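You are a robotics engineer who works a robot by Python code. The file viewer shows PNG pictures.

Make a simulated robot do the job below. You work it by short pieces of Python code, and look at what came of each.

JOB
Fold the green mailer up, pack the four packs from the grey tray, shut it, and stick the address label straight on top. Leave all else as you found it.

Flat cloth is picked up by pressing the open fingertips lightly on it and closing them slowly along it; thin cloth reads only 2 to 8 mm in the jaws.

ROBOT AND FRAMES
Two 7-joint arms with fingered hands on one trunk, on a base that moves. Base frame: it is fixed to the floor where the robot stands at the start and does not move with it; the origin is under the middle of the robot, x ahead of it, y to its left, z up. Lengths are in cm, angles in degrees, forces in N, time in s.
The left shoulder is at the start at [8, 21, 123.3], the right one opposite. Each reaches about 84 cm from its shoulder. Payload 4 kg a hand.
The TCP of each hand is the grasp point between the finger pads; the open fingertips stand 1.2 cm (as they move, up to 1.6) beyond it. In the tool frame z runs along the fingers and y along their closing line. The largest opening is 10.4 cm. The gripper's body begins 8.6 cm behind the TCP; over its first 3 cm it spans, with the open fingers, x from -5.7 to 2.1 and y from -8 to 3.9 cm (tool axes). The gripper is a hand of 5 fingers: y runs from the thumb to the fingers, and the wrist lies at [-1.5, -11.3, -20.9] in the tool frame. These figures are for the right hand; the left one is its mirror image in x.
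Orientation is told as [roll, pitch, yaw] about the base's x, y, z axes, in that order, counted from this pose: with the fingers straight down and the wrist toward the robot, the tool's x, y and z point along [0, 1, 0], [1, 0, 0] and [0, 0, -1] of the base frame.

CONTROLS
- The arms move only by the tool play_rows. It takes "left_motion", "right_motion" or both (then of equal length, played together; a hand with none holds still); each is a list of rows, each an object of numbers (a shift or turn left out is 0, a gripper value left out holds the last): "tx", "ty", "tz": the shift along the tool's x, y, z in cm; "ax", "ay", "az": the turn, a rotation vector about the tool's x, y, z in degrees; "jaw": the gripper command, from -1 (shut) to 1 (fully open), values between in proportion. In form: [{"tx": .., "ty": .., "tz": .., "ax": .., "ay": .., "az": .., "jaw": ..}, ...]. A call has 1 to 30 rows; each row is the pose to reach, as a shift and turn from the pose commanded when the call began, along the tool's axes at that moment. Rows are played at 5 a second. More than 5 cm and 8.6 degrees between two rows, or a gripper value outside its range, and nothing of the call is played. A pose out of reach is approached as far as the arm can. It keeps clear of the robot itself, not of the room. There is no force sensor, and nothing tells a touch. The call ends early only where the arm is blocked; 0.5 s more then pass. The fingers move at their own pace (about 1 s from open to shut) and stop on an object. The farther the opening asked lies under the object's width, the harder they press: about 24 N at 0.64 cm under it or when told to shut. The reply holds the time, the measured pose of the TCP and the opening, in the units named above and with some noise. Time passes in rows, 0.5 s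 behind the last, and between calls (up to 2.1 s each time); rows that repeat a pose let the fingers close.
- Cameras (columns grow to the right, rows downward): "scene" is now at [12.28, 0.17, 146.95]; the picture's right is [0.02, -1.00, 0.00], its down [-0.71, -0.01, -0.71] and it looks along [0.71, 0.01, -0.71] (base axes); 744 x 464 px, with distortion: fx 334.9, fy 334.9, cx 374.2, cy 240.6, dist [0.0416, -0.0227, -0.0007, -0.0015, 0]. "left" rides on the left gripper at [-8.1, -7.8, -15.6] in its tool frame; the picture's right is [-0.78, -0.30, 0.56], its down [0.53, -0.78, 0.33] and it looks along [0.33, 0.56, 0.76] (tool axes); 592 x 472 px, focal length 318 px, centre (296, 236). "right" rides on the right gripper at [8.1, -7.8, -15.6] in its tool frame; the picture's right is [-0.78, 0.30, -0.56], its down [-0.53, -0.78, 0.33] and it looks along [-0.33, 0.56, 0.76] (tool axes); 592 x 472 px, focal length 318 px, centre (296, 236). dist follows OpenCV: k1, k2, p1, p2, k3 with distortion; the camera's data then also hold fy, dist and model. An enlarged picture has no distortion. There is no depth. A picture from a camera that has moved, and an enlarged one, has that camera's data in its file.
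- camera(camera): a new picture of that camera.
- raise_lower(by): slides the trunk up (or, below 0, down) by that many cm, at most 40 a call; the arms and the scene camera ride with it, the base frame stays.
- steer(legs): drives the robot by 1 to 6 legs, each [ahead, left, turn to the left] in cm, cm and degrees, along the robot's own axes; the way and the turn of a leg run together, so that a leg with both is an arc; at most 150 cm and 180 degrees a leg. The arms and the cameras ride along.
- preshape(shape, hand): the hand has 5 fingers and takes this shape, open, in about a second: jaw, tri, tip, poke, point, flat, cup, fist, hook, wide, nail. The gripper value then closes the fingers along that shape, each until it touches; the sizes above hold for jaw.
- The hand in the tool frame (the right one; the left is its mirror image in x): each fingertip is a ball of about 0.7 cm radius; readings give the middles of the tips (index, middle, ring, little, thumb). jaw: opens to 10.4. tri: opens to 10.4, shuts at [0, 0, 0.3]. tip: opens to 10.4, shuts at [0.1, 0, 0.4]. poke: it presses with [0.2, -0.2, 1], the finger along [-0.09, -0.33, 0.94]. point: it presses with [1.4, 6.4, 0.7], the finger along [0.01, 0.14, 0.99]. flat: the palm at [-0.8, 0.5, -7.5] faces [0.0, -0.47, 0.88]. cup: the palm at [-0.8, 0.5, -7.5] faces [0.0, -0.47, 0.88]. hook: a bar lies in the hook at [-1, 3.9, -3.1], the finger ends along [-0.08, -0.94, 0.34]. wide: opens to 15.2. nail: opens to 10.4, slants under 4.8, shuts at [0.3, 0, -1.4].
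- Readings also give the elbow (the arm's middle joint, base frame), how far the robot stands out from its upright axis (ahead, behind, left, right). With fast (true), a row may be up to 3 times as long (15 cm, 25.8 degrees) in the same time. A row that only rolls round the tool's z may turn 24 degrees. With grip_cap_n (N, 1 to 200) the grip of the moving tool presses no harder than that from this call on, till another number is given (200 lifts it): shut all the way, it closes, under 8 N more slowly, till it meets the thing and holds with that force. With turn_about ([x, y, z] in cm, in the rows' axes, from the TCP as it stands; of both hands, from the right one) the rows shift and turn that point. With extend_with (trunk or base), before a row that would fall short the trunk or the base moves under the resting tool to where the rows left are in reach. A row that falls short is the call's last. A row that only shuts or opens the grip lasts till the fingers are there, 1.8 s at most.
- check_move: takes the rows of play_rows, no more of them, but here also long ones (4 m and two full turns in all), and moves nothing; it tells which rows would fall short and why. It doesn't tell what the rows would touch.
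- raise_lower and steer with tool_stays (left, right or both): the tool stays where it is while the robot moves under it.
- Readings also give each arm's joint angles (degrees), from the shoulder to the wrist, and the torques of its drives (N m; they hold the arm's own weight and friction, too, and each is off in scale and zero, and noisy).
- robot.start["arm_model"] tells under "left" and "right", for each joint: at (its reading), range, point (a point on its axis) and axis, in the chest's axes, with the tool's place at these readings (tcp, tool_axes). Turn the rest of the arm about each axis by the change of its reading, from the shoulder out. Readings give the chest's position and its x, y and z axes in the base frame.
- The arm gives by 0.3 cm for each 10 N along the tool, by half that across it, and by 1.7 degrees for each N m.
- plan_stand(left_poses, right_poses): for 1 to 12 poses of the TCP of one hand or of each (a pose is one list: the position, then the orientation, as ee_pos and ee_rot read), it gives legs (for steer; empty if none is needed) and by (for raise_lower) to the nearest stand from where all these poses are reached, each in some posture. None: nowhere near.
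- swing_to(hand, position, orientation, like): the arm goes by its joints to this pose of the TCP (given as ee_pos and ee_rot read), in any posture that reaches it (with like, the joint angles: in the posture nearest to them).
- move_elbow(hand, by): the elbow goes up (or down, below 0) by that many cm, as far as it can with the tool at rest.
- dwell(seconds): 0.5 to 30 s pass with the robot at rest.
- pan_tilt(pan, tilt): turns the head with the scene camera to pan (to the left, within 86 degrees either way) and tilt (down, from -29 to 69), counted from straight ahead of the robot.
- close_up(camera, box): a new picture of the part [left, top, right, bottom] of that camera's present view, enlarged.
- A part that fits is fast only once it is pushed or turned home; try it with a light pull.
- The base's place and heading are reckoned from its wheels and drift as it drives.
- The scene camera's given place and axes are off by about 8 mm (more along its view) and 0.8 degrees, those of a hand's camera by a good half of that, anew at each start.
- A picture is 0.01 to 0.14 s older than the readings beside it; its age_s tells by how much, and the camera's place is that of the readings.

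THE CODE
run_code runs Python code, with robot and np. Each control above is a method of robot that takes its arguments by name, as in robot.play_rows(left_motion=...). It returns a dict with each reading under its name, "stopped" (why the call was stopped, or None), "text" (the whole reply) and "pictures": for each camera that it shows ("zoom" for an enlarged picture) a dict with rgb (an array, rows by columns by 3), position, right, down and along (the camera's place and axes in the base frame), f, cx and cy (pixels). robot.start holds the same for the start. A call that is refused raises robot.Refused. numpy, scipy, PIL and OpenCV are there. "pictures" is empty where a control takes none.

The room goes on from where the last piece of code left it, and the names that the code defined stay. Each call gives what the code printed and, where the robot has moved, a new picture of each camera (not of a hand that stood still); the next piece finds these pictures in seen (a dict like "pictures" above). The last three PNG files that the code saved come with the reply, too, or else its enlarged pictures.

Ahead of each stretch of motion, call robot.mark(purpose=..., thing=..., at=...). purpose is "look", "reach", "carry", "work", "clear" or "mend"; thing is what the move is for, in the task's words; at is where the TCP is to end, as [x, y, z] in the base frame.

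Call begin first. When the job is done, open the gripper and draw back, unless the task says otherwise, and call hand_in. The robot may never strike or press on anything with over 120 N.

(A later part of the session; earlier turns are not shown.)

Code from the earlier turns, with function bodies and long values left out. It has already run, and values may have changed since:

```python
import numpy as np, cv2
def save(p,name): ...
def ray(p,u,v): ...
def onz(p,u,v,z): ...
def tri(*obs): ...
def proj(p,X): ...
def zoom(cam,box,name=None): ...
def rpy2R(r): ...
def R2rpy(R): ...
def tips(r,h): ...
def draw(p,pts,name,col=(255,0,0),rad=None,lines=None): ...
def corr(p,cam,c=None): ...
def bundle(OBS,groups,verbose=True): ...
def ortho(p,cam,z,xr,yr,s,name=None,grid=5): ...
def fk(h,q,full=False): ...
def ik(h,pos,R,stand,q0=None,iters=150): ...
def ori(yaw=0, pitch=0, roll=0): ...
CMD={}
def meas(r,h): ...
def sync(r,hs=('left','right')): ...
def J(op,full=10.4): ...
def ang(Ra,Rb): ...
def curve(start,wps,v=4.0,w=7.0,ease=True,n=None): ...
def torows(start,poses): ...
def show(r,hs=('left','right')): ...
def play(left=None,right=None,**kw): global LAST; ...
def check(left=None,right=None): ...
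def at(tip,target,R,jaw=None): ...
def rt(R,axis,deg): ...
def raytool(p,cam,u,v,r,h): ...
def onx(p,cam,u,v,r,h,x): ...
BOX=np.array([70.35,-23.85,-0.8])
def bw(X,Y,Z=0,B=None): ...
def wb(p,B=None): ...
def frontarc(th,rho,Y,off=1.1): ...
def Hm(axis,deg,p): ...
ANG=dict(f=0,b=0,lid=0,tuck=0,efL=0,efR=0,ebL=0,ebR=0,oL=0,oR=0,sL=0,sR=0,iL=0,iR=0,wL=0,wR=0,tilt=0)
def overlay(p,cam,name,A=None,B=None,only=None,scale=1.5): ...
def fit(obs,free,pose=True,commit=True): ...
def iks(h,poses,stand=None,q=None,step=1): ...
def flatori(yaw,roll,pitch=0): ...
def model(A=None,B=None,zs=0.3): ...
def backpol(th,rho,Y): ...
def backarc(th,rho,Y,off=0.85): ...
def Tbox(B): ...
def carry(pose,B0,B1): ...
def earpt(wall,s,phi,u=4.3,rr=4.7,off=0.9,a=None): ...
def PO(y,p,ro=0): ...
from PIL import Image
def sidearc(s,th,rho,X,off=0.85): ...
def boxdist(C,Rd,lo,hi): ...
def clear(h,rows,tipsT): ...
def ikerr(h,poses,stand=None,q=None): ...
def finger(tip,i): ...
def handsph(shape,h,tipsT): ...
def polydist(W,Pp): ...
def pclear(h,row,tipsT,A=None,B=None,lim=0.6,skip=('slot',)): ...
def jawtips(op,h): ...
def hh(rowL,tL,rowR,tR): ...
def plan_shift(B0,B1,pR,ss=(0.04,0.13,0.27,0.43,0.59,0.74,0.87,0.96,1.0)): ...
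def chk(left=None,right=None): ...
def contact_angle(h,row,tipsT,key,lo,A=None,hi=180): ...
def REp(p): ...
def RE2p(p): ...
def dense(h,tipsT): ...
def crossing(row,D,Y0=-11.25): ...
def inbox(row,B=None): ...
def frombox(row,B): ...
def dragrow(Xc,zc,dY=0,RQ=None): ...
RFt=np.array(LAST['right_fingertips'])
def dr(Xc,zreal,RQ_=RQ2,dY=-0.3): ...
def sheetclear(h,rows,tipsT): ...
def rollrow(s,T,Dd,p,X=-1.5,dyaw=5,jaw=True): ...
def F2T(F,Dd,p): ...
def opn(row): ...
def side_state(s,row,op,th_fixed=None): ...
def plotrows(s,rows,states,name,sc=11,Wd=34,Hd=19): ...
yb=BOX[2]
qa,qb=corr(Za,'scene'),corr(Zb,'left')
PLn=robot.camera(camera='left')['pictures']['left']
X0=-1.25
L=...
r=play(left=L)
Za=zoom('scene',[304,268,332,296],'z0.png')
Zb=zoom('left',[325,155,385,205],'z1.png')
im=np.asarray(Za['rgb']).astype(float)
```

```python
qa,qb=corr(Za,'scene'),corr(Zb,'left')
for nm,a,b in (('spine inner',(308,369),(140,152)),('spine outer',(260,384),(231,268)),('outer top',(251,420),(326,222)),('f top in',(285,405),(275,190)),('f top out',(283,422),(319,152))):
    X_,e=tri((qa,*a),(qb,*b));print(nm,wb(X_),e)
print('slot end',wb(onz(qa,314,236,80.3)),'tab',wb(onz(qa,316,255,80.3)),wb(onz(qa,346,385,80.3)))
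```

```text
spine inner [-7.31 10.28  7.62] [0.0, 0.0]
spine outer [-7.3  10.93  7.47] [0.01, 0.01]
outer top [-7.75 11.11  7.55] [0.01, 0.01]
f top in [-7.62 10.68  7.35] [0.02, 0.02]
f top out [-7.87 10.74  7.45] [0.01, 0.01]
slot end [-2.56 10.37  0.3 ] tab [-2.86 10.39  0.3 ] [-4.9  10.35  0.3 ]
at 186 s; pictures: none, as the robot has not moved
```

```python
L=[(bw(X0,y_,z_),ori(yb-95,p_),-1) for y_,z_,p_ in ((11.2,2.25,-6.5),(11.15,1.95,-7),(11.15,1.65,-8),(11.15,1.5,-8))]
robot.mark(purpose='work',thing='green mailer left side wall',at=list(L[-1][0]))
r=play(left=L);print(r['left_fingertips'],[wb(t) for t in tips(r,'left')]);print([l for l in r['text'].split('\n') if not any(l.startswith(k) for k in ('left','right','chest','head','robot x','stands','trunk','clock'))])
def bright(Z,name): im=np.asarray(Z['rgb']).astype(float);Image.fromarray(np.clip((im/255)**0.5*330-20,0,255).astype(np.uint8)).save(name)
Za=zoom('scene',[304,268,332,296]);bright(Za,'z0.png');Zb=zoom('left',[325,150,385,200],'z1.png')
Zr=zoom('right',[160,0,260,80]);bright(Zr,'z3.png')
```

```text
t 186.8 stopped None chest z 130.37
  left [ 74.63 -14.28  82.68] [0.1, 7.6, -107.5] err [ 0.03 -0.03  1.18] 0.5deg w 1.16 elbow [54.85, 11.0, 101.35] q [11.4, 17.9, -36.6, 78.5, 38.4, -83.5, -72.3]
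[[-0.61, 1.22, 0.32], [1.01, 1.11, 0.22], [2.7, 0.91, -0.1], [4.15, 1.02, -1.17], [-0.2, -0.76, 0.09]] [array([-1.92, 10.02,  2.2 ]), array([-0.3 ,  9.98,  2.32]), array([1.4 , 9.99, 2.66]), array([2.82, 9.62, 3.71]), array([-1.35, 11.91,  2.69])]
[]
at 187 s; pictures: scene, z0.png, z1.png, z3.png
```

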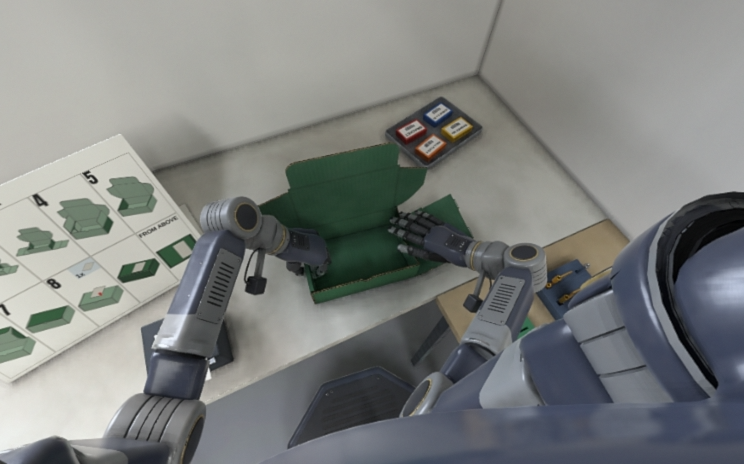

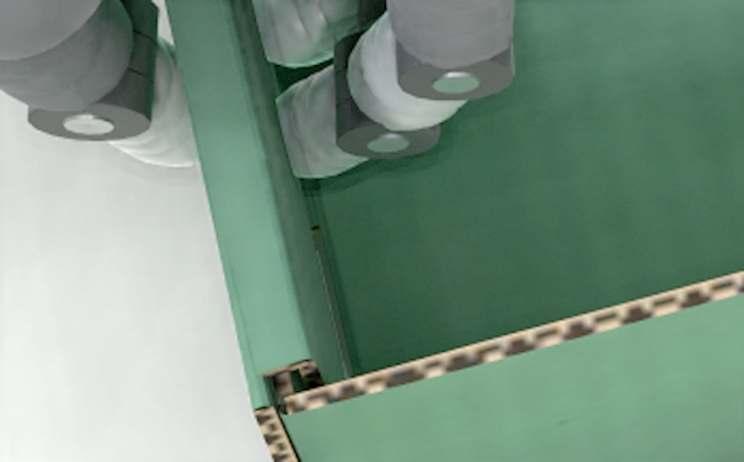

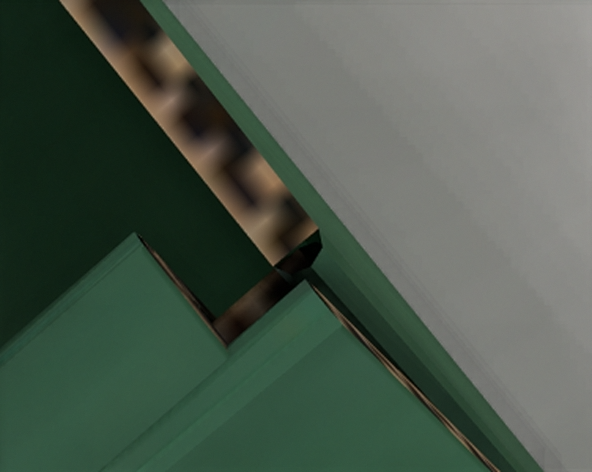

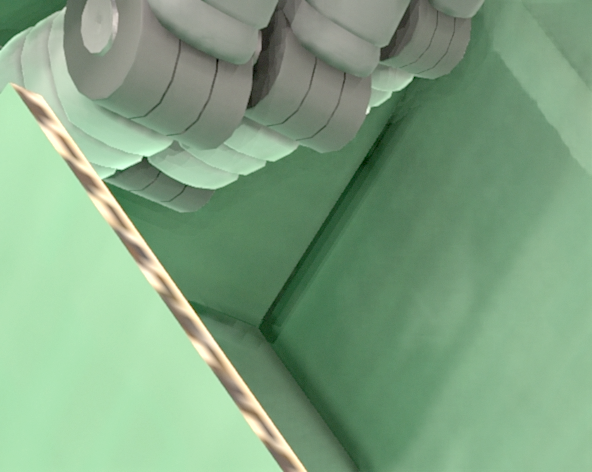

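```python
L=[(bw(X0,11.15,2.1),ori(yb-95,-7),-1),(bw(X0,11.0,2.5),ori(yb-95,-5),J(3.2)),(bw(X0,10.75,2.7),ori(yb-95,-2),None)]
robot.mark(purpose='clear',thing='green mailer left side wall',at=list(L[-1][0]))
r=play(left=L);print(r['left_fingertips'],[wb(t) for t in tips(r,'left')]);print([l for l in r['text'].split('\n') if not any(l.startswith(k) for k in ('left','right','chest','head','robot x','stands','trunk','clock'))])
Za=zoom('scene',[300,255,340,298]);bright(Za,'z0.png')
Zr=zoom('right',[160,0,260,80]);bright(Zr,'z3.png')
```

```text
t 188.7 stopped None chest z 130.37
  left [ 74.51 -14.68  82.85] [-0.1, 1.9, -107.5] err [-0.   -0.04  0.15] 0.3deg w 3.16 elbow [53.93, 11.38, 101.09] q [13.2, 16.7, -34.6, 78.1, 43.4, -83.2, -76.7]
[[-0.58, 2.33, 0.43], [1.08, 2.3, 0.41], [2.7, 2.26, 0.0], [4.41, 2.46, -1.18], [0.07, -2.44, 0.27]] [array([-2.02,  8.46,  2.34]), array([-0.36,  8.35,  2.36]), array([1.26, 8.24, 2.77]), array([2.94, 7.86, 3.94]), array([-0.97, 13.15,  2.66])]
[]
at 189 s; pictures: scene, left, z0.png, z3.png
```

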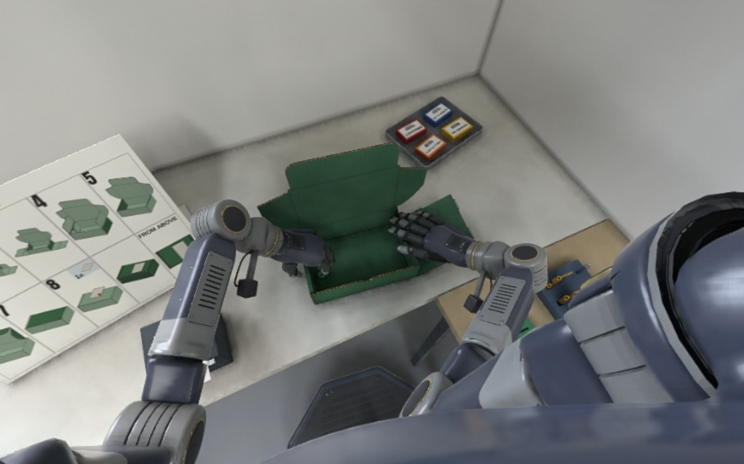

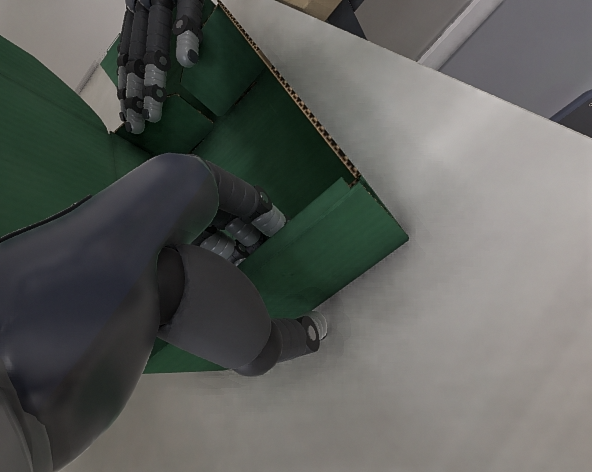

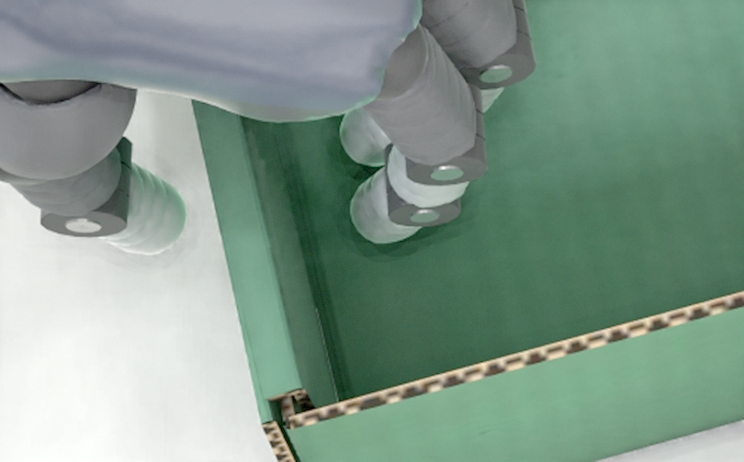

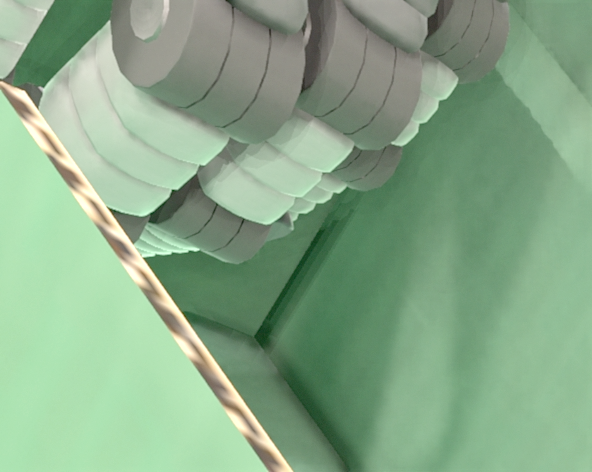

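```python
Zs=zoom('scene',[270,205,430,315],'z0.png');PL=seen['left'];PR=robot.camera(camera='right')['pictures']['right'];save(PR,'z3.png');Z1=zoom('scene',[210,90,490,370],'z1.png')
```

```text
at 189 s; pictures: z0.png, z3.png, z1.png
```

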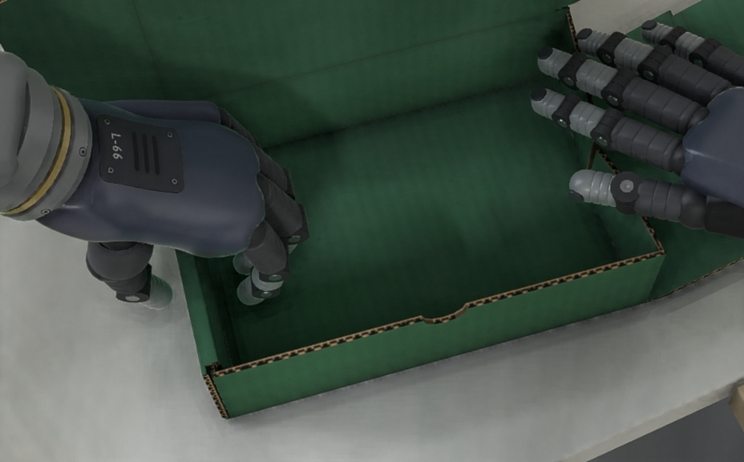

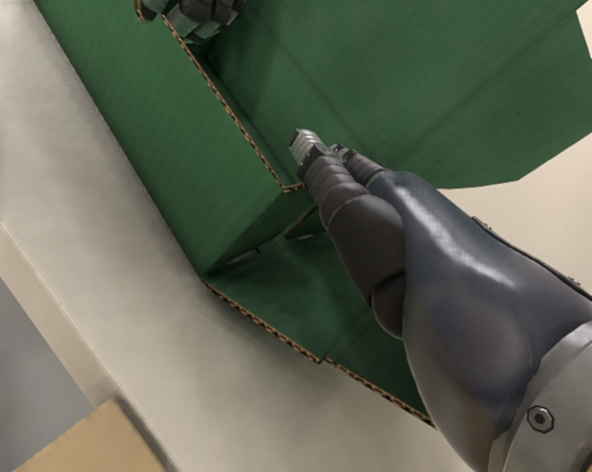

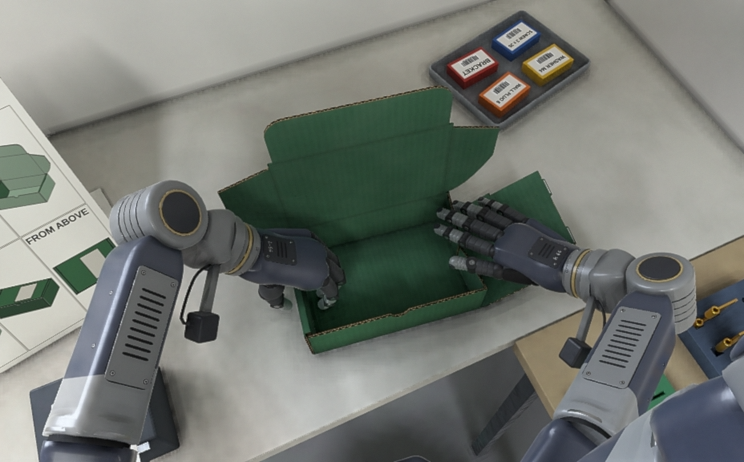

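```python
ANG.update(oL=89,sL=85,iL=93,rollx=0)
fit([(Zs,'scene',215,373,'f',1),(Zs,'scene',228,416,'oL',0),(Zs,'scene',663,251,'f',5),(Zs,'scene',650,299,'oR',0),(Zs,'scene',569,7,'b',2),
(PR,'right',283,188,'f',5),(PR,'right',322,363,'oR',1),(PR,'right',203,279,'oR',0),(PR,'right',520,180,'wR',3),(Z1,'scene',218,192,'wL',4),(Z1,'scene',500,128,'wR',4),(Z1,'scene',538,170,'iR',10)],['f','b','oR'])
print(wb(CMD['left'][0]))
B0=BOX.copy()
PH1R=[((26.6,4.9),22),((25.6,6.6),23),((24.0,8.3),25),((22.0,9.6),27),((19.5,10.2),30),((16.5,10.2),33),((13.5,10.0),36),((10.6,9.7),37)]
def rightroll():
    return [rollrow(-1,F2T(F,6.2,p),6.2,p,jaw=False) for F,p in PH1R]+[rollrow(-1,*a,jaw=False) for a in (((12.7,5.7),6.2,34),((12.6,5.5),5.7,18),((12.6,4.0),4.7,1),((12.5,2.8),2.5,-8))]
pLh=(bw(-1.25,11.4,2.3),ori(BOX[2]-95,-4))
for B1 in ([73,-24,-14],[72,-20,-16],[72,-17,-20],[70,-15,-22],[72,-20,-25]):
    BOX[:]=B1;rr=rightroll()
    hov=(bw(0,-27,13),ori(B1[2]+75,18))
    print(B1,chk(left=[carry(pLh,B0,B1)],right=[(CMD['right'][0]+[0,0,3],CMD['right'][1]),hov]+rr),sheetclear('left',[carry(pLh,B0,B1)],jawtips(1,'left')));clear('right',rr,jawtips(4.7,'right'));clear('left',[carry(pLh,B0,B1)],jawtips(1,'left'))
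BOX[:]=B0
```

```text
BOX [ 73.49 -25.82 -11.87] {'f': np.float64(86.1), 'b': np.float64(91.0), 'oR': np.float64(30.6)} res cm [0.17 0.08 0.05 0.07 0.09 0.18 0.15 0.18 0.43 0.09 0.15 0.11]
[-1.29 11.15  2.7 ]
[73, -24, -14] every row is in reach 15.6
right {'disp': np.float64(32.7), 'board': np.float64(13.8), 'rack': np.float64(6.6)} lowest 1.39
left {'disp': np.float64(11.7), 'board': np.float64(31.1), 'rack': np.float64(43.2)} lowest 1.12
[72, -20, -16] every row is in reach 14.7
right {'disp': np.float64(28.6), 'board': np.float64(12.1), 'rack': np.float64(6.1)} lowest 1.39
left {'disp': np.float64(9.3), 'board': np.float64(33.3), 'rack': np.float64(46.3)} lowest 1.12
[72, -17, -20] every row is in reach 13.1
right {'disp': np.float64(25.4), 'board': np.float64(9.8), 'rack': np.float64(6.1)} lowest 1.39
left {'disp': np.float64(6.6), 'board': np.float64(35.8), 'rack': np.float64(49.0)} lowest 1.12
[70, -15, -22] every row is in reach 13.6
right {'disp': np.float64(23.3), 'board': np.float64(6.9), 'rack': np.float64(6.0)} lowest 1.39
left {'disp': np.float64(4.8), 'board': np.float64(36.1), 'rack': np.float64(50.0)} lowest 1.12
[72, -20, -25] every row is in reach 12.4
right {'disp': np.float64(28.1), 'board': np.float64(7.2), 'rack': np.float64(4.0)} lowest 1.39
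left {'disp': np.float64(9.5), 'board': np.float64(34.1), 'rack': np.float64(46.5)} lowest 1.12
at 189 s; pictures: scene
```

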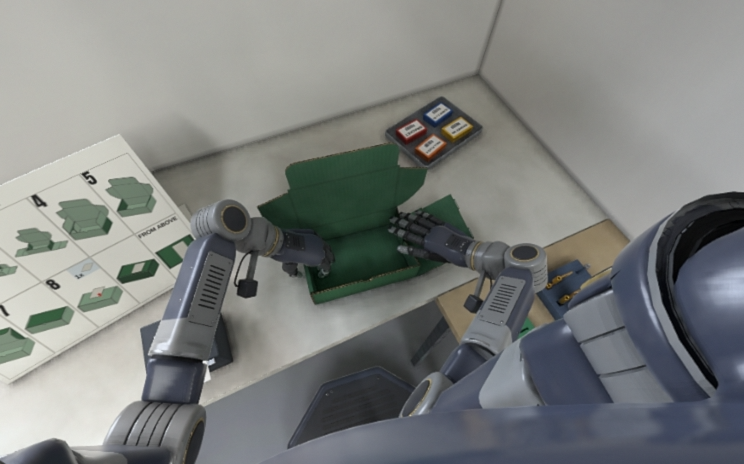

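```python
yb=BOX[2];rr=rightroll()
p0,R0_=CMD['right'][0].copy(),CMD['right'][1]
hov=(bw(-2,-29.5,11.3),ori(yb+86,20))
Ra=curve(CMD['right'],[(p0+[0,0,2.5],R0_),(bw(-3.5,-22,8.5),ori(yb+58,19)),hov],v=3.2)
for a in Ra: print(wb(a[0]),pclear('right',a,RFt,dict(oR=33,efR=95,ebR=88),None,1.2))
print('as jaw',pclear('right',hov,jawtips(10.4,'right'),dict(oR=33),None,3))
st0=rollrow(-1,F2T((27.2,5.2),6.2,22),6.2,22)
Rb=curve(hov,[(bw(-1.7,-30.2,8.5),ori(yb+93,21),J(4.7)),st0],v=2.5)
for a in Rb: print(wb(a[0]),pclear('right',a,jawtips(6,'right'),dict(oR=33),None,1.2))
Rc=curve(st0,rr[:-3],v=1.7,w=5)
print(chk(right=Ra[::2]+[hov]+Rb[::2]+Rc[::2]+rr[-4:]));clear('right',Rb+Rc,jawtips(4.7,'right'))
```

```text
[ -3.36 -14.25   1.82] ['b:tip2 1.0', 'efR:th0.3 0.1', 'ebR:tip2 -0.4', 'wR:tip2 1.1']
[ -3.37 -14.44   3.83] ['wR:tip2 1.2']
[ -3.54 -16.56   5.85] []
[ -3.65 -19.71   7.48] []
[ -3.45 -22.28   8.63] []
[ -3.07 -24.21   9.56] []
[ -2.71 -26.02  10.38] []
[ -2.37 -27.7   10.98] []
[ -2.12 -28.93  11.25] []
[ -2.  -29.5  11.3] []
as jaw []
[ -1.88 -29.78  10.52] []
[ -1.71 -30.18   8.93] []
[ -1.7  -30.2    6.91] []
[ -1.72 -30.18   5.26] []
[ -1.74 -30.16   4.43] []
every row is in reach
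right {'disp': np.float64(36.9), 'board': np.float64(14.7), 'rack': np.float64(7.5)} lowest 1.96
at 189 s; pictures: scene
```

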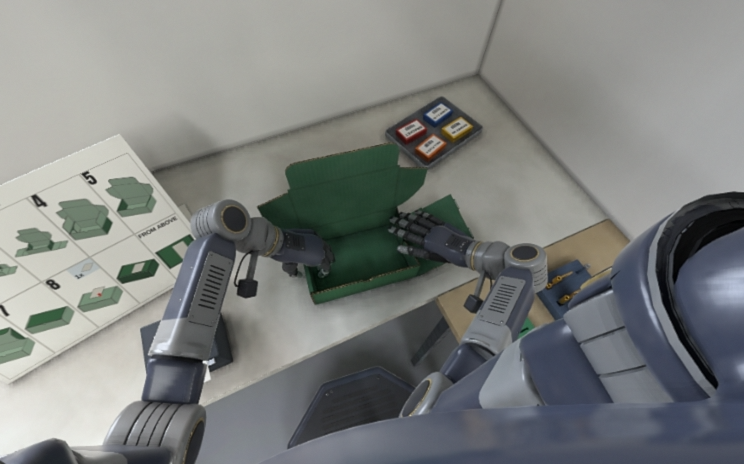

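```python
RLh=ori(yb-96,-4)
L=[(bw(-1.3,11.25,2.6),RLh,J(2.0)),(bw(-1.3,11.3,2.55),RLh,-1),(bw(-1.3,11.3,2.55),RLh,-1),(bw(-1.3,11.3,2.2),RLh,-1)]
robot.mark(purpose='reach',thing='green mailer right side panel',at=list(hov[0]))
r=play(left=L,right=[CMD['right']]*2+Ra)
r=robot.preshape(shape='jaw',hand='right');LAST=r;show(r)
Zs=zoom('scene',[270,205,470,315],'z0.png');PR=robot.camera(camera='right')['pictures']['right'];PL=robot.camera(camera='left')['pictures']['left'];Z1=zoom('scene',[210,90,490,370],'z1.png')
```

```text
t 192.4 stopped None chest z 130.2
  left [ 74.59 -14.58  82.62] [-0.1, 3.9, -107.6] err [ 0.05 -0.08  0.42] 0.3deg w 0.13 elbow [54.17, 11.1, 101.02] q [12.7, 17.0, -35.2, 78.3, 41.7, -83.4, -75.4]
  right [ 65.38 -54.18  91.5 ] [-0.1, -19.8, 74.2] err [-0.08  0.1   0.2 ] 0.2deg w 0.0 elbow [39.65, -51.2, 108.03] q [70.1, 44.2, -48.7, 52.5, 83.4, -111.5, -110.8]
t 193.3 stopped None chest z 130.2
  left [ 74.6  -14.58  82.62] [-0.1, 3.9, -107.6] err [ 0.06 -0.08  0.42] 0.3deg w 0.1 elbow [54.17, 11.1, 101.02] q [12.7, 17.0, -35.2, 78.3, 41.7, -83.4, -75.4]
  right [ 65.36 -54.2   91.45] [0.1, -19.9, 74.1] err [-0.1   0.08  0.15] 0.1deg w 9.88 elbow [39.65, -51.2, 108.03] q [70.0, 44.2, -48.6, 52.3, 83.4, -111.6, -110.8]
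at 193 s; pictures: scene, right, left, z0.png, z1.png
```

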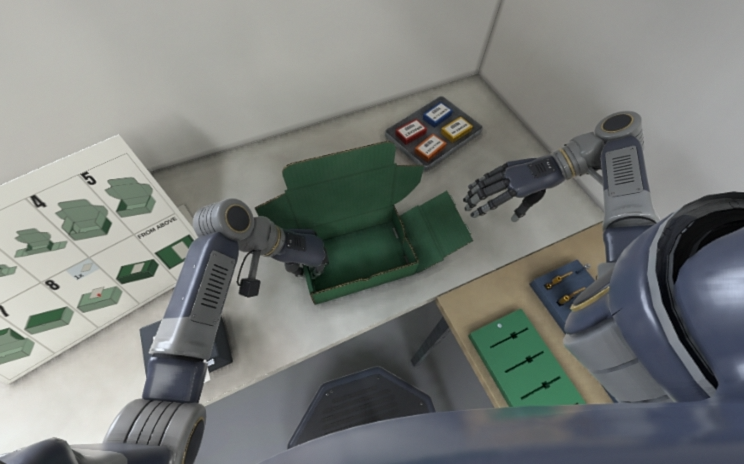

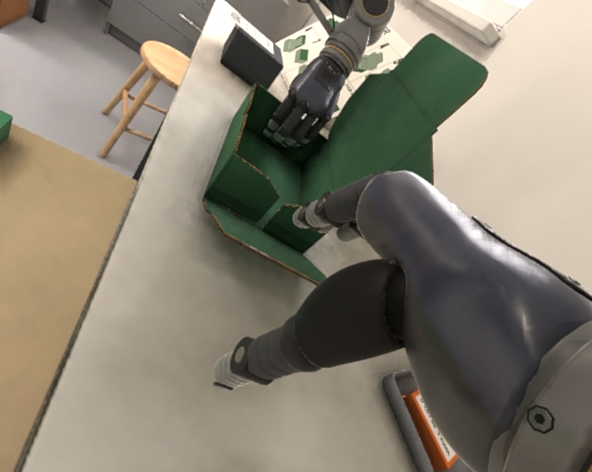

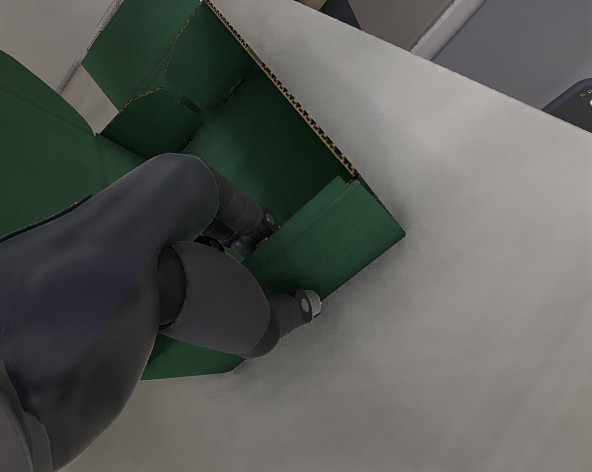

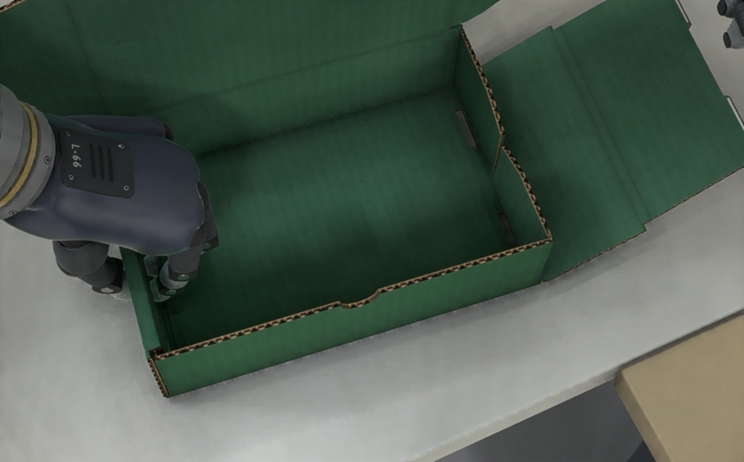

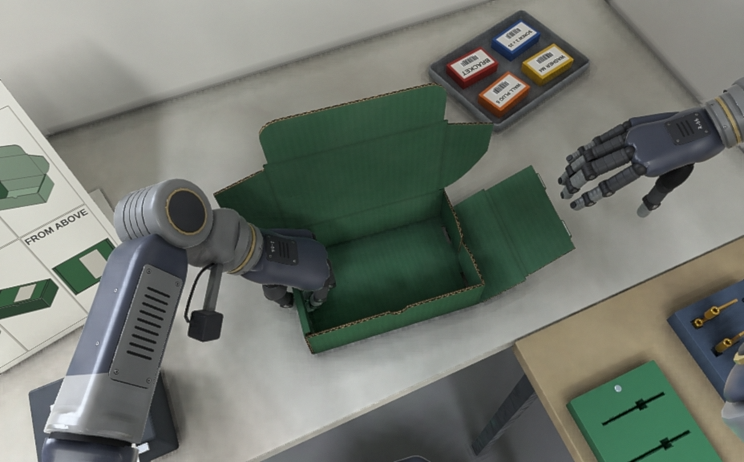

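```python
print(LAST['left_fingertips'],[wb(t) for t in tips(LAST,'left')],LAST['right_fingertips'])
fit([(Zs,'scene',156,357,'f',1),(Zs,'scene',168,395,'oL',0),(Zs,'scene',550,239,'f',5),(Zs,'scene',541,283,'oR',0),(Zs,'scene',461,25,'b',2),(Zs,'scene',646,230,'oR',1),(Zs,'scene',551,26,'oR',2),
(PR,'right',236,154,'f',5),(PR,'right',203,199,'oR',0),(PR,'right',256,84,'f',1),(Z1,'scene',214,193,'wL',4),(Z1,'scene',493,124,'wR',4),(Z1,'scene',532,165,'iR',10),(Z1,'scene',575,249,'iR',1),(PL,'left',405,235,'oL',0)],['f','b','oR'])
Zr=zoom('right',[235,95,335,175]);bright(Zr,'z3.png')
Zl=zoom('left',[80,0,280,170]);bright(Zl,'z2.png')
ANG.update(efR=95,ebR=87);overlay(Zs,'scene','z0.png',only=['e','f','b','oR','slot'])
```

```text
[[-0.52, 0.73, 0.5], [1.1, 0.62, 0.33], [2.76, 0.3, -0.03], [4.23, 0.35, -1.15], [-0.12, -1.14, 0.28]] [array([-1.81, 10.59,  2.07]), array([-0.19, 10.53,  2.25]), array([ 1.49, 10.66,  2.62]), array([ 2.94, 10.39,  3.74]), array([-1.23, 12.4 ,  2.42])] [[0.58, 5.66, 0.4], [-1.08, 6.38, 0.39], [-2.78, 6.32, -0.04], [-4.44, 5.87, -2.07], [0.72, -5.4, 0.44]]
BOX [ 73.78 -25.72 -10.16] {'f': np.float64(87.1), 'b': np.float64(90.5), 'oR': np.float64(30.4)} res cm [0.08 0.13 0.15 0.07 0.15 0.07 0.06 0.18 0.19 0.28 0.14 0.18 0.09 0.07 0.19]
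at 193 s; pictures: z3.png, z2.png, z0.png
```

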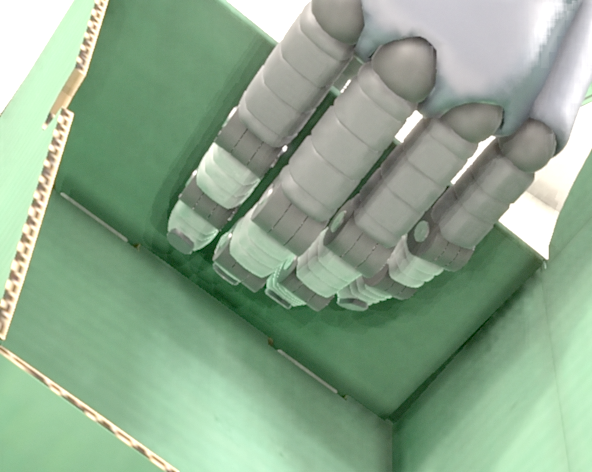

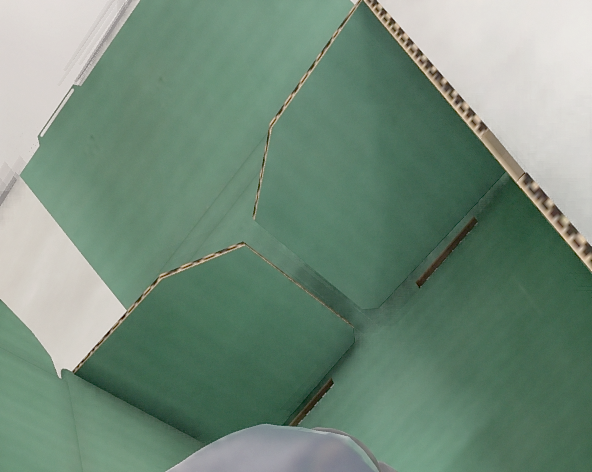

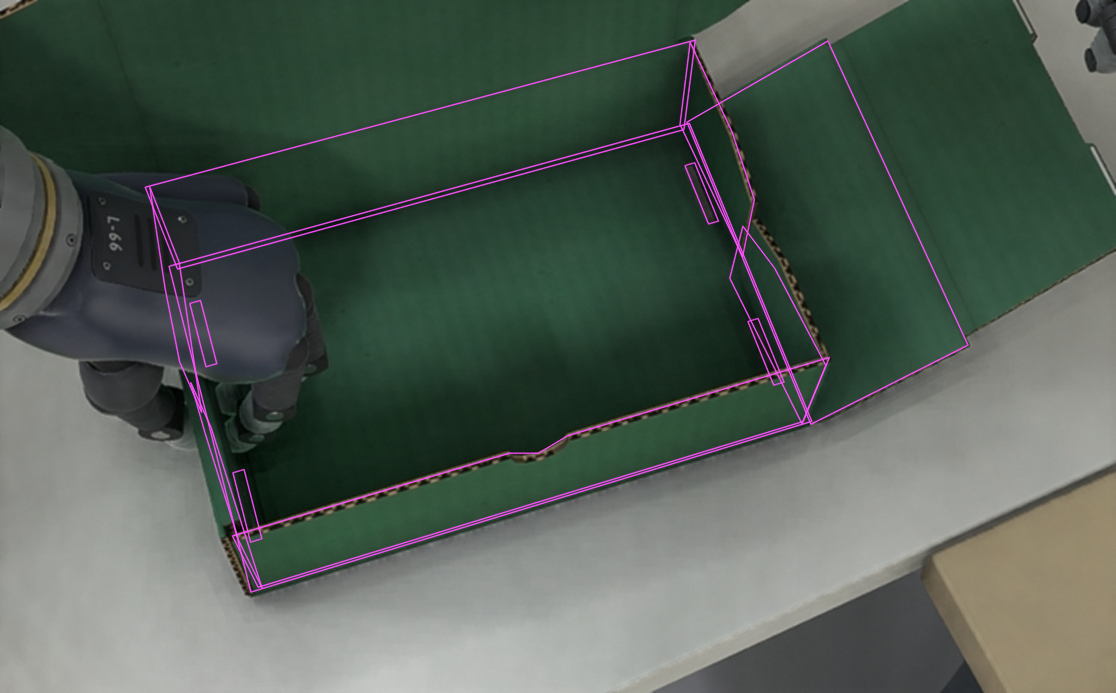

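```python
def showz(Z,name,g=0.6,s=1.6):
    im=np.asarray(Z['rgb']).astype(float);im=np.clip((im/255)**g*300-15,0,255).astype(np.uint8);Image.fromarray(cv2.resize(im,None,fx=s,fy=s,interpolation=cv2.INTER_CUBIC)).save(name)
Za=zoom('right',[243,122,273,146]);showz(Za,'z0.png')
Zb=zoom('right',[272,146,302,170]);showz(Zb,'z1.png')
Zc=zoom('scene',[436,185,476,235]);showz(Zc,'z2.png')
```

```text
at 193 s; pictures: z0.png, z1.png, z2.png
```

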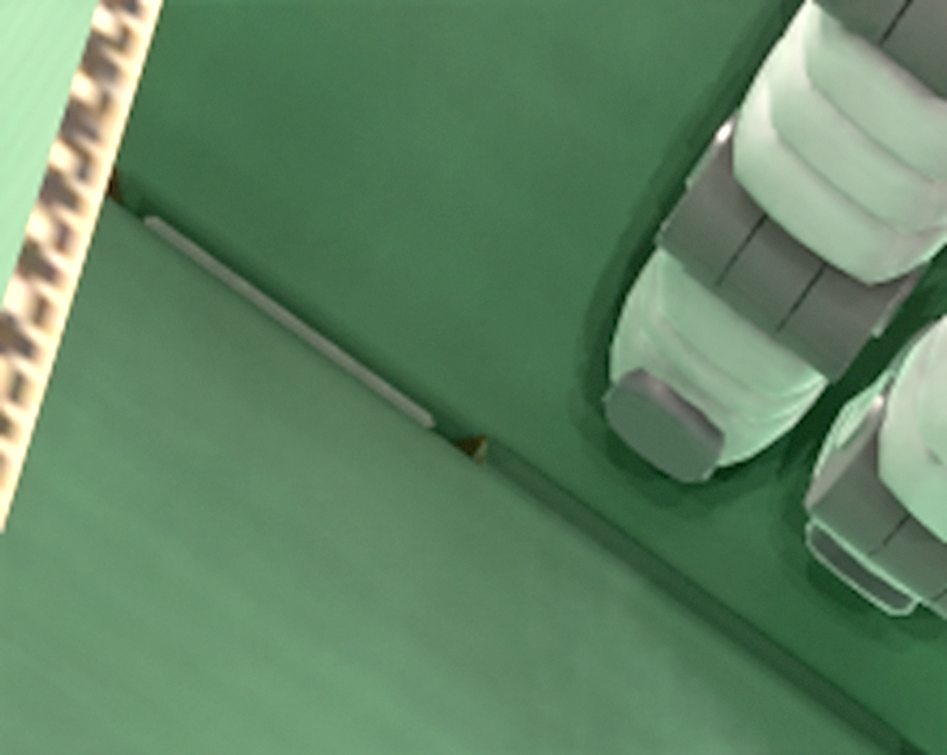

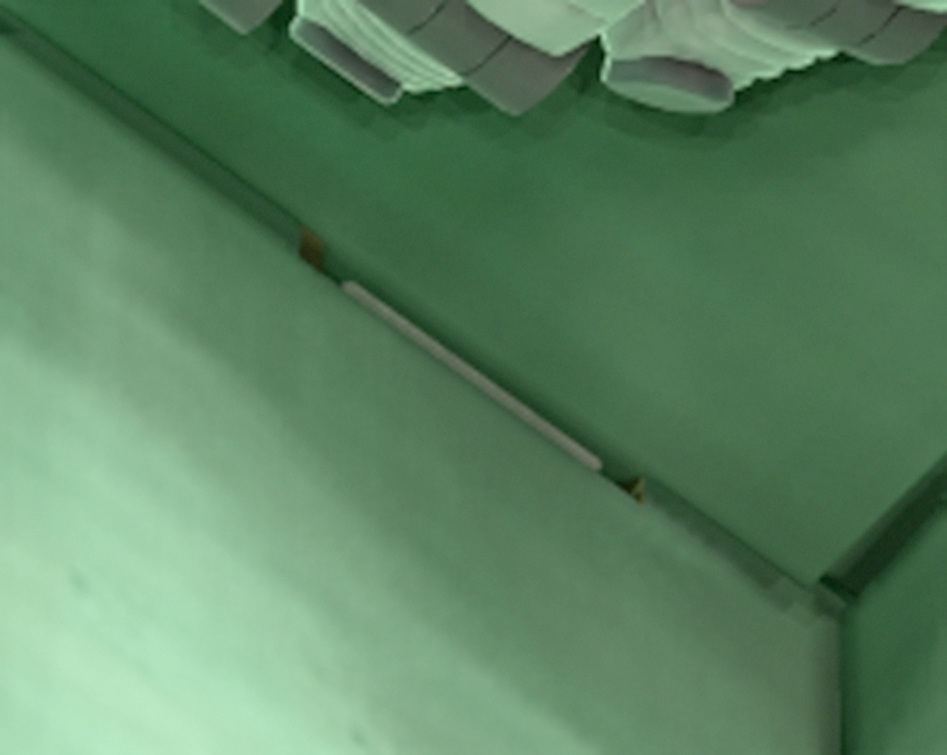

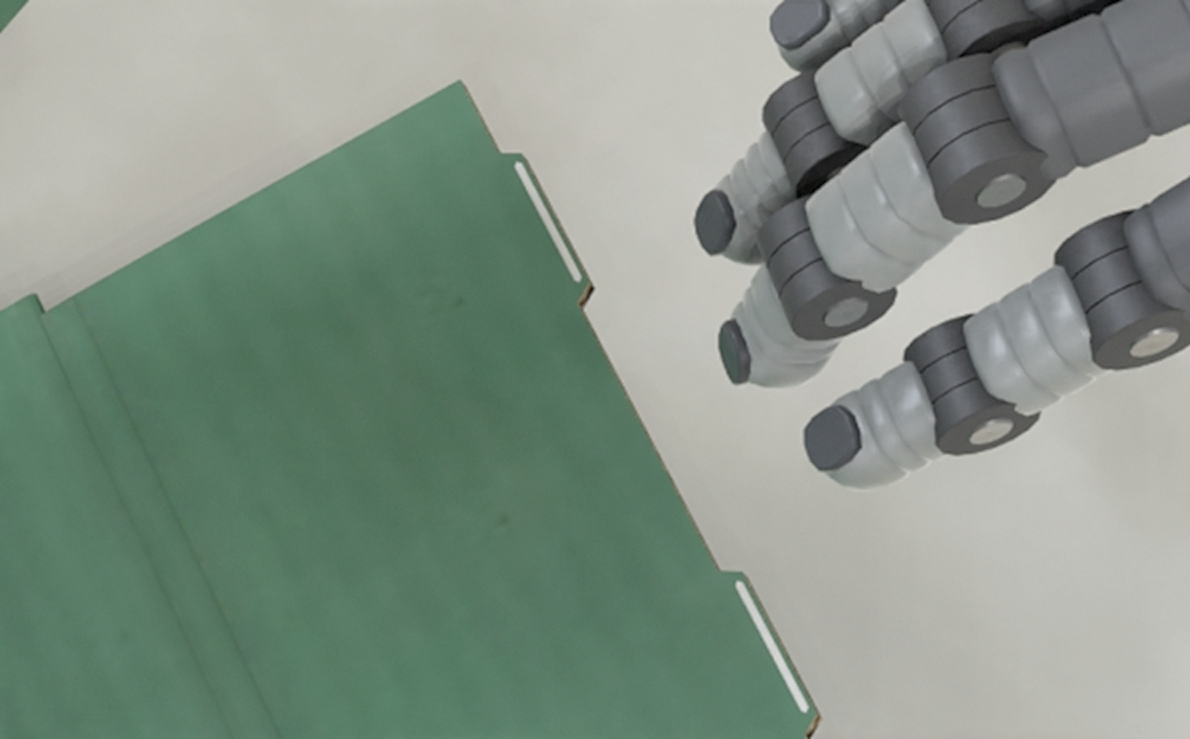

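```python
yb=BOX[2];ANG.update(efR=89,ebR=87)
PH1R=[((26.3,5.0),22),((25.2,6.8),23),((23.8,8.5),25),((22.0,9.7),27),((19.5,10.2),30),((16.5,10.2),34),((13.5,10.0),37),((10.6,9.7),39)]
st0=rollrow(-1,F2T((27.3,5.3),6.2,22),6.2,22)
Rb=curve(CMD['right'],[(bw(-1.7,-30.3,8.5),ori(yb+93,21),J(4.7)),st0],v=2.3,ease=False)
Rc=curve(st0,[rollrow(-1,F2T(F,6.2,p),6.2,p,jaw=False) for F,p in PH1R]+[rollrow(-1,*a,jaw=False) for a in (((13.7,5.7),6.2,39),((12.8,5.7),6.2,36),((12.7,5.6),6.2,29))],v=1.7,w=5)
for a in Rb: print(wb(a[0]),pclear('right',a,jawtips(5.5,'right'),None,None,1.2))
t=chk(right=Rb+Rc);print(t);clear('right',Rb+Rc,jawtips(4.7,'right'))
if t=='every row is in reach':
    robot.mark(purpose='work',thing='green mailer right side wall',at=list(Rc[-1][0]))
    r=play(right=Rb+Rc);print([wb(t) for t in tips(r,'right')])
    ANG.update(oR=89,sR=46,iR=38)
    Zs=zoom('scene',[285,195,465,315],'z0.png');overlay(Zs,'scene','z1.png',only=['oR','iR','f','b','slot'])
```

```text
[ -2.07 -30.12   9.79] []
[ -1.7  -30.3    8.16] []
[ -1.71 -30.29   6.41] []
[ -1.74 -30.26   4.53] ['iR:f1.2 1.1']
every row is in reach
right {'disp': np.float64(36.4), 'board': np.float64(15.1), 'rack': np.float64(8.5)} lowest 2.1
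t 198.2 stopped None chest z 130.18
  right [ 70.17 -35.33  87.4 ] [0.1, -29.0, 84.7] err [-0.13  0.04  0.02] 0.1deg w 4.77 elbow [41.91, -43.83, 103.34] q [55.5, 28.3, -50.3, 61.3, 84.2, -103.2, -106.3]
[array([-2.7 , -7.35,  8.46]), array([-1.06, -6.96,  8.67]), array([ 0.58, -7.2 ,  8.88]), array([ 2.28, -7.42, 10.07]), array([ -1.65, -12.74,   5.62])]
at 198 s; pictures: scene, right, z0.png, z1.png
```

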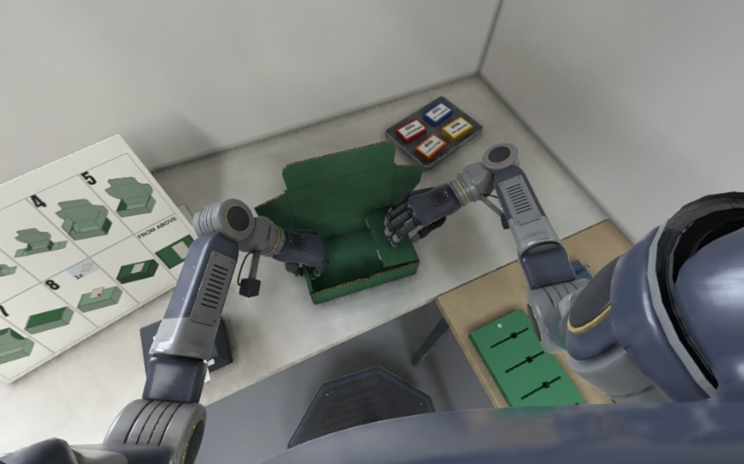

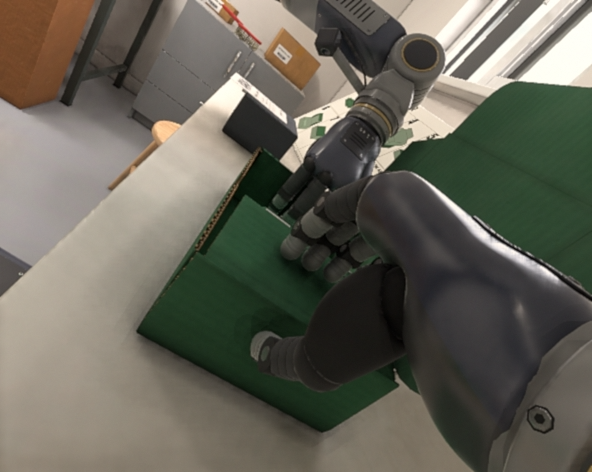

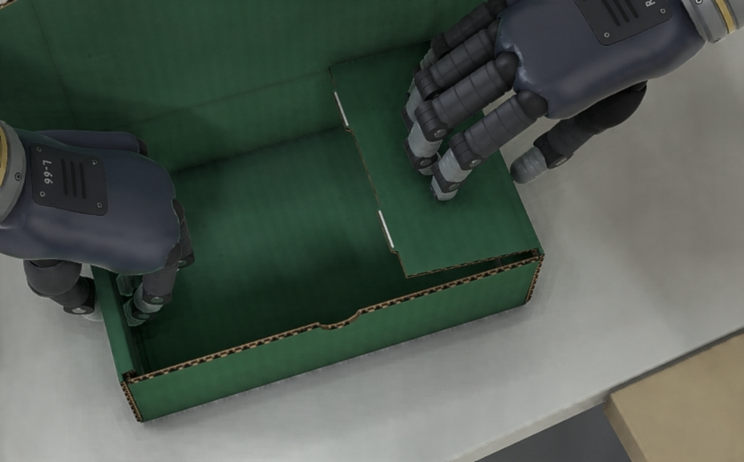

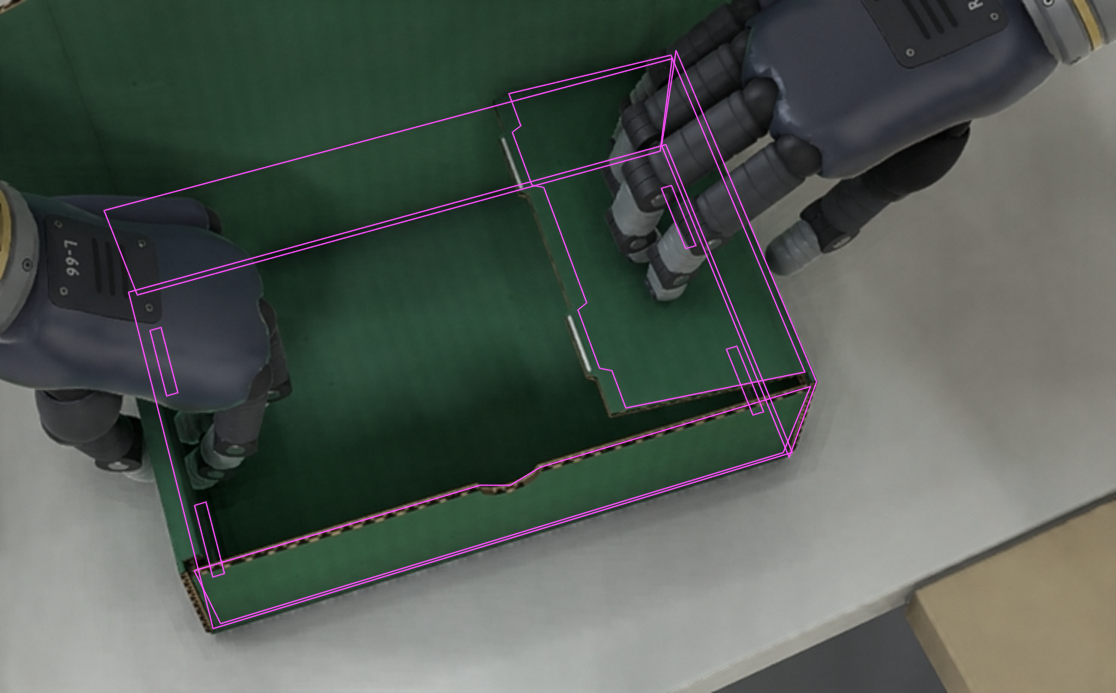

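```python
PH3=[((12.7,5.45),6.2,23),((12.65,5.2),6.2,17),((12.6,4.85),5.7,11),((12.6,4.4),5.7,5),((12.6,3.9),5.2,0),((12.6,3.4),4.7,-4),((12.6,3.0),4.1,-7),((12.55,2.85),3.5,-8)]
Rr=[rollrow(-1,*a,X=-1.4) for a in PH3]
for i in (0,1,3): Rr[i]=(Rr[i][0],Rr[i][1],None)
Rq=ori(yb+95,-7)
Rr+=[(bw(-1.4,-11.05,2.6),Rq,-1),(bw(-1.4,-11.25,2.65),Rq,-1),(bw(-1.4,-11.25,2.65),Rq,-1),(bw(-1.4,-11.25,2.65),Rq,-1)]
t=chk(right=Rr);print(t,[wb(a[0]).round(2) for a in Rr[-6:]])
if t=='every row is in reach':
    robot.mark(purpose='work',thing='green mailer right side wall',at=list(Rr[-1][0]))
    r=play(right=Rr);print(r['right_fingertips'],[wb(t) for t in tips(r,'right')])
    print([l for l in r['text'].split('\n') if not any(l.startswith(k) for k in ('left','right','chest','head','robot x','stands','trunk','clock'))])
    ANG.update(oR=89,sR=85,iR=93)
    Zs=zoom('scene',[285,195,465,315],'z0.png');Zl=zoom('left',[120,0,300,170]);showz(Zl,'z2.png',s=1.3)
```

```text
every row is in reach [array([ -1.58, -10.5 ,   3.04]), array([ -1.56, -10.74,   2.9 ]), array([ -1.4 , -11.05,   2.6 ]), array([ -1.4 , -11.25,   2.65]), array([ -1.4 , -11.25,   2.65]), array([ -1.4 , -11.25,   2.65])]
t 200.8 stopped None chest z 130.32
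  right [ 70.26 -36.02  83.  ] [-0.1, 6.8, 84.8] err [-0.16  0.53  0.35] 0.2deg w 2.97 elbow [41.03, -42.32, 102.7] q [56.6, 24.2, -63.7, 80.2, 51.9, -91.6, -90.4]
[[0.55, 2.29, 0.36], [-1.14, 2.25, 0.26], [-2.64, 1.95, 0.12], [-4.31, 2.08, -1.22], [0.01, -1.64, 0.18]] [array([-2.39, -8.58,  2.37]), array([-0.7 , -8.46,  2.48]), array([ 0.82, -8.61,  2.65]), array([ 2.45, -8.18,  3.97]), array([ -1.52, -12.4 ,   3.02])]
[]
at 201 s; pictures: scene, right, z0.png, z2.png
```

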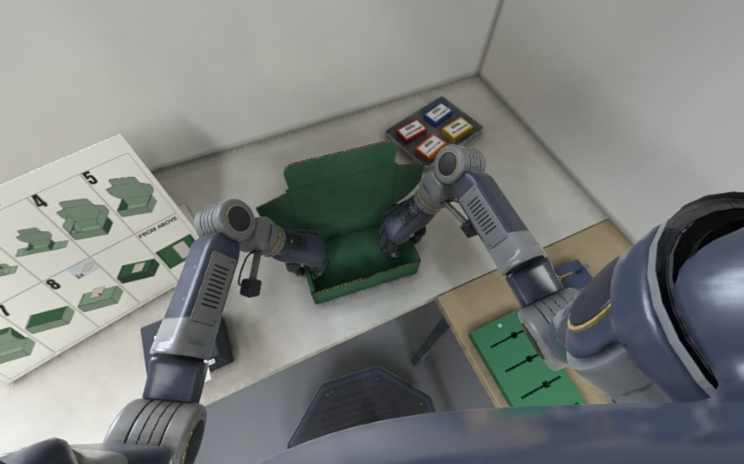

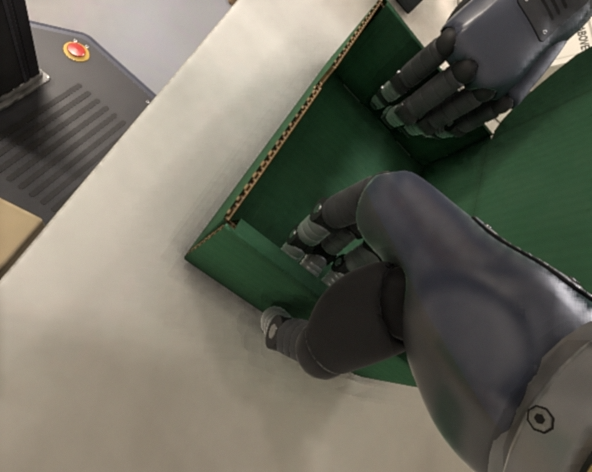

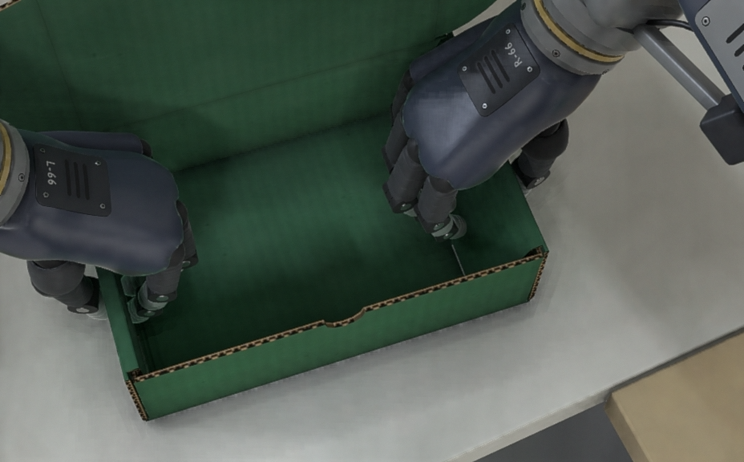

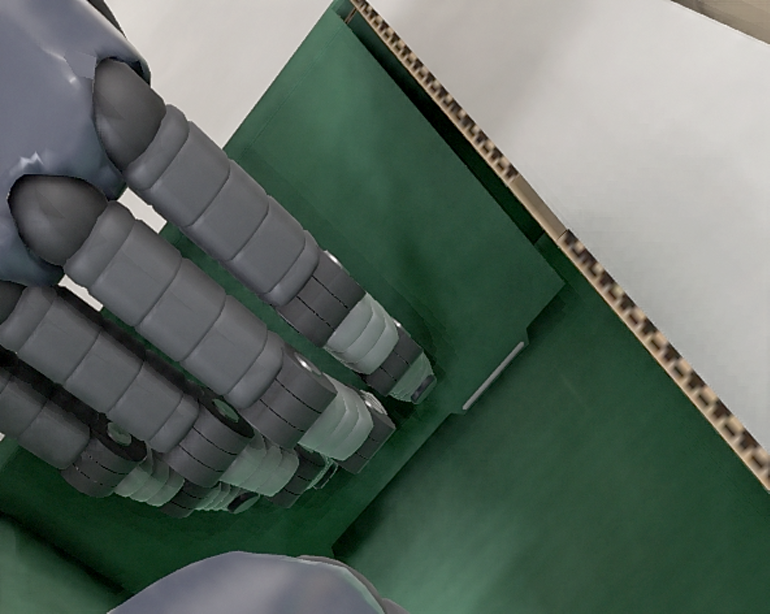

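```python
Rr=[(bw(-1.4,-y_,z_),ori(yb+95,p_),-1) for y_,z_,p_ in ((11.1,2.85,-4),(11.1,3.05,0),(11.15,3.2,4),(11.25,3.25,6),(11.25,3.25,6))]
robot.mark(purpose='work',thing='green mailer right side wall',at=list(Rr[-1][0]))
r=play(right=Rr);print(r['right_fingertips'],[wb(t) for t in tips(r,'right')])
print([l for l in r['text'].split('\n') if not any(l.startswith(k) for k in ('left','right','chest','head','robot x','stands','trunk','clock'))])
Zs=zoom('scene',[285,195,465,315],'z0.png');Zl=zoom('left',[120,0,300,170]);showz(Zl,'z2.png',s=1.3)
```

```text
t 202.3 stopped None chest z 130.26
  right [ 70.33 -36.35  83.25] [-0.1, -5.7, 84.6] err [-0.09  0.2   0.  ] 0.4deg w 2.38 elbow [41.15, -42.59, 102.77] q [57.4, 25.3, -58.4, 73.0, 63.4, -93.9, -98.8]
[[0.58, 2.09, 0.39], [-1.19, 1.98, 0.4], [-2.86, 1.96, 0.05], [-4.19, 1.63, -1.15], [-0.06, -1.41, 0.17]] [array([-2.27, -9.01,  3.07]), array([-0.5 , -8.97,  3.05]), array([ 1.17, -8.89,  3.4 ]), array([ 2.53, -9.22,  4.56]), array([ -1.35, -12.45,   2.94])]
[]
at 202 s; pictures: scene, right, z0.png, z2.png
```

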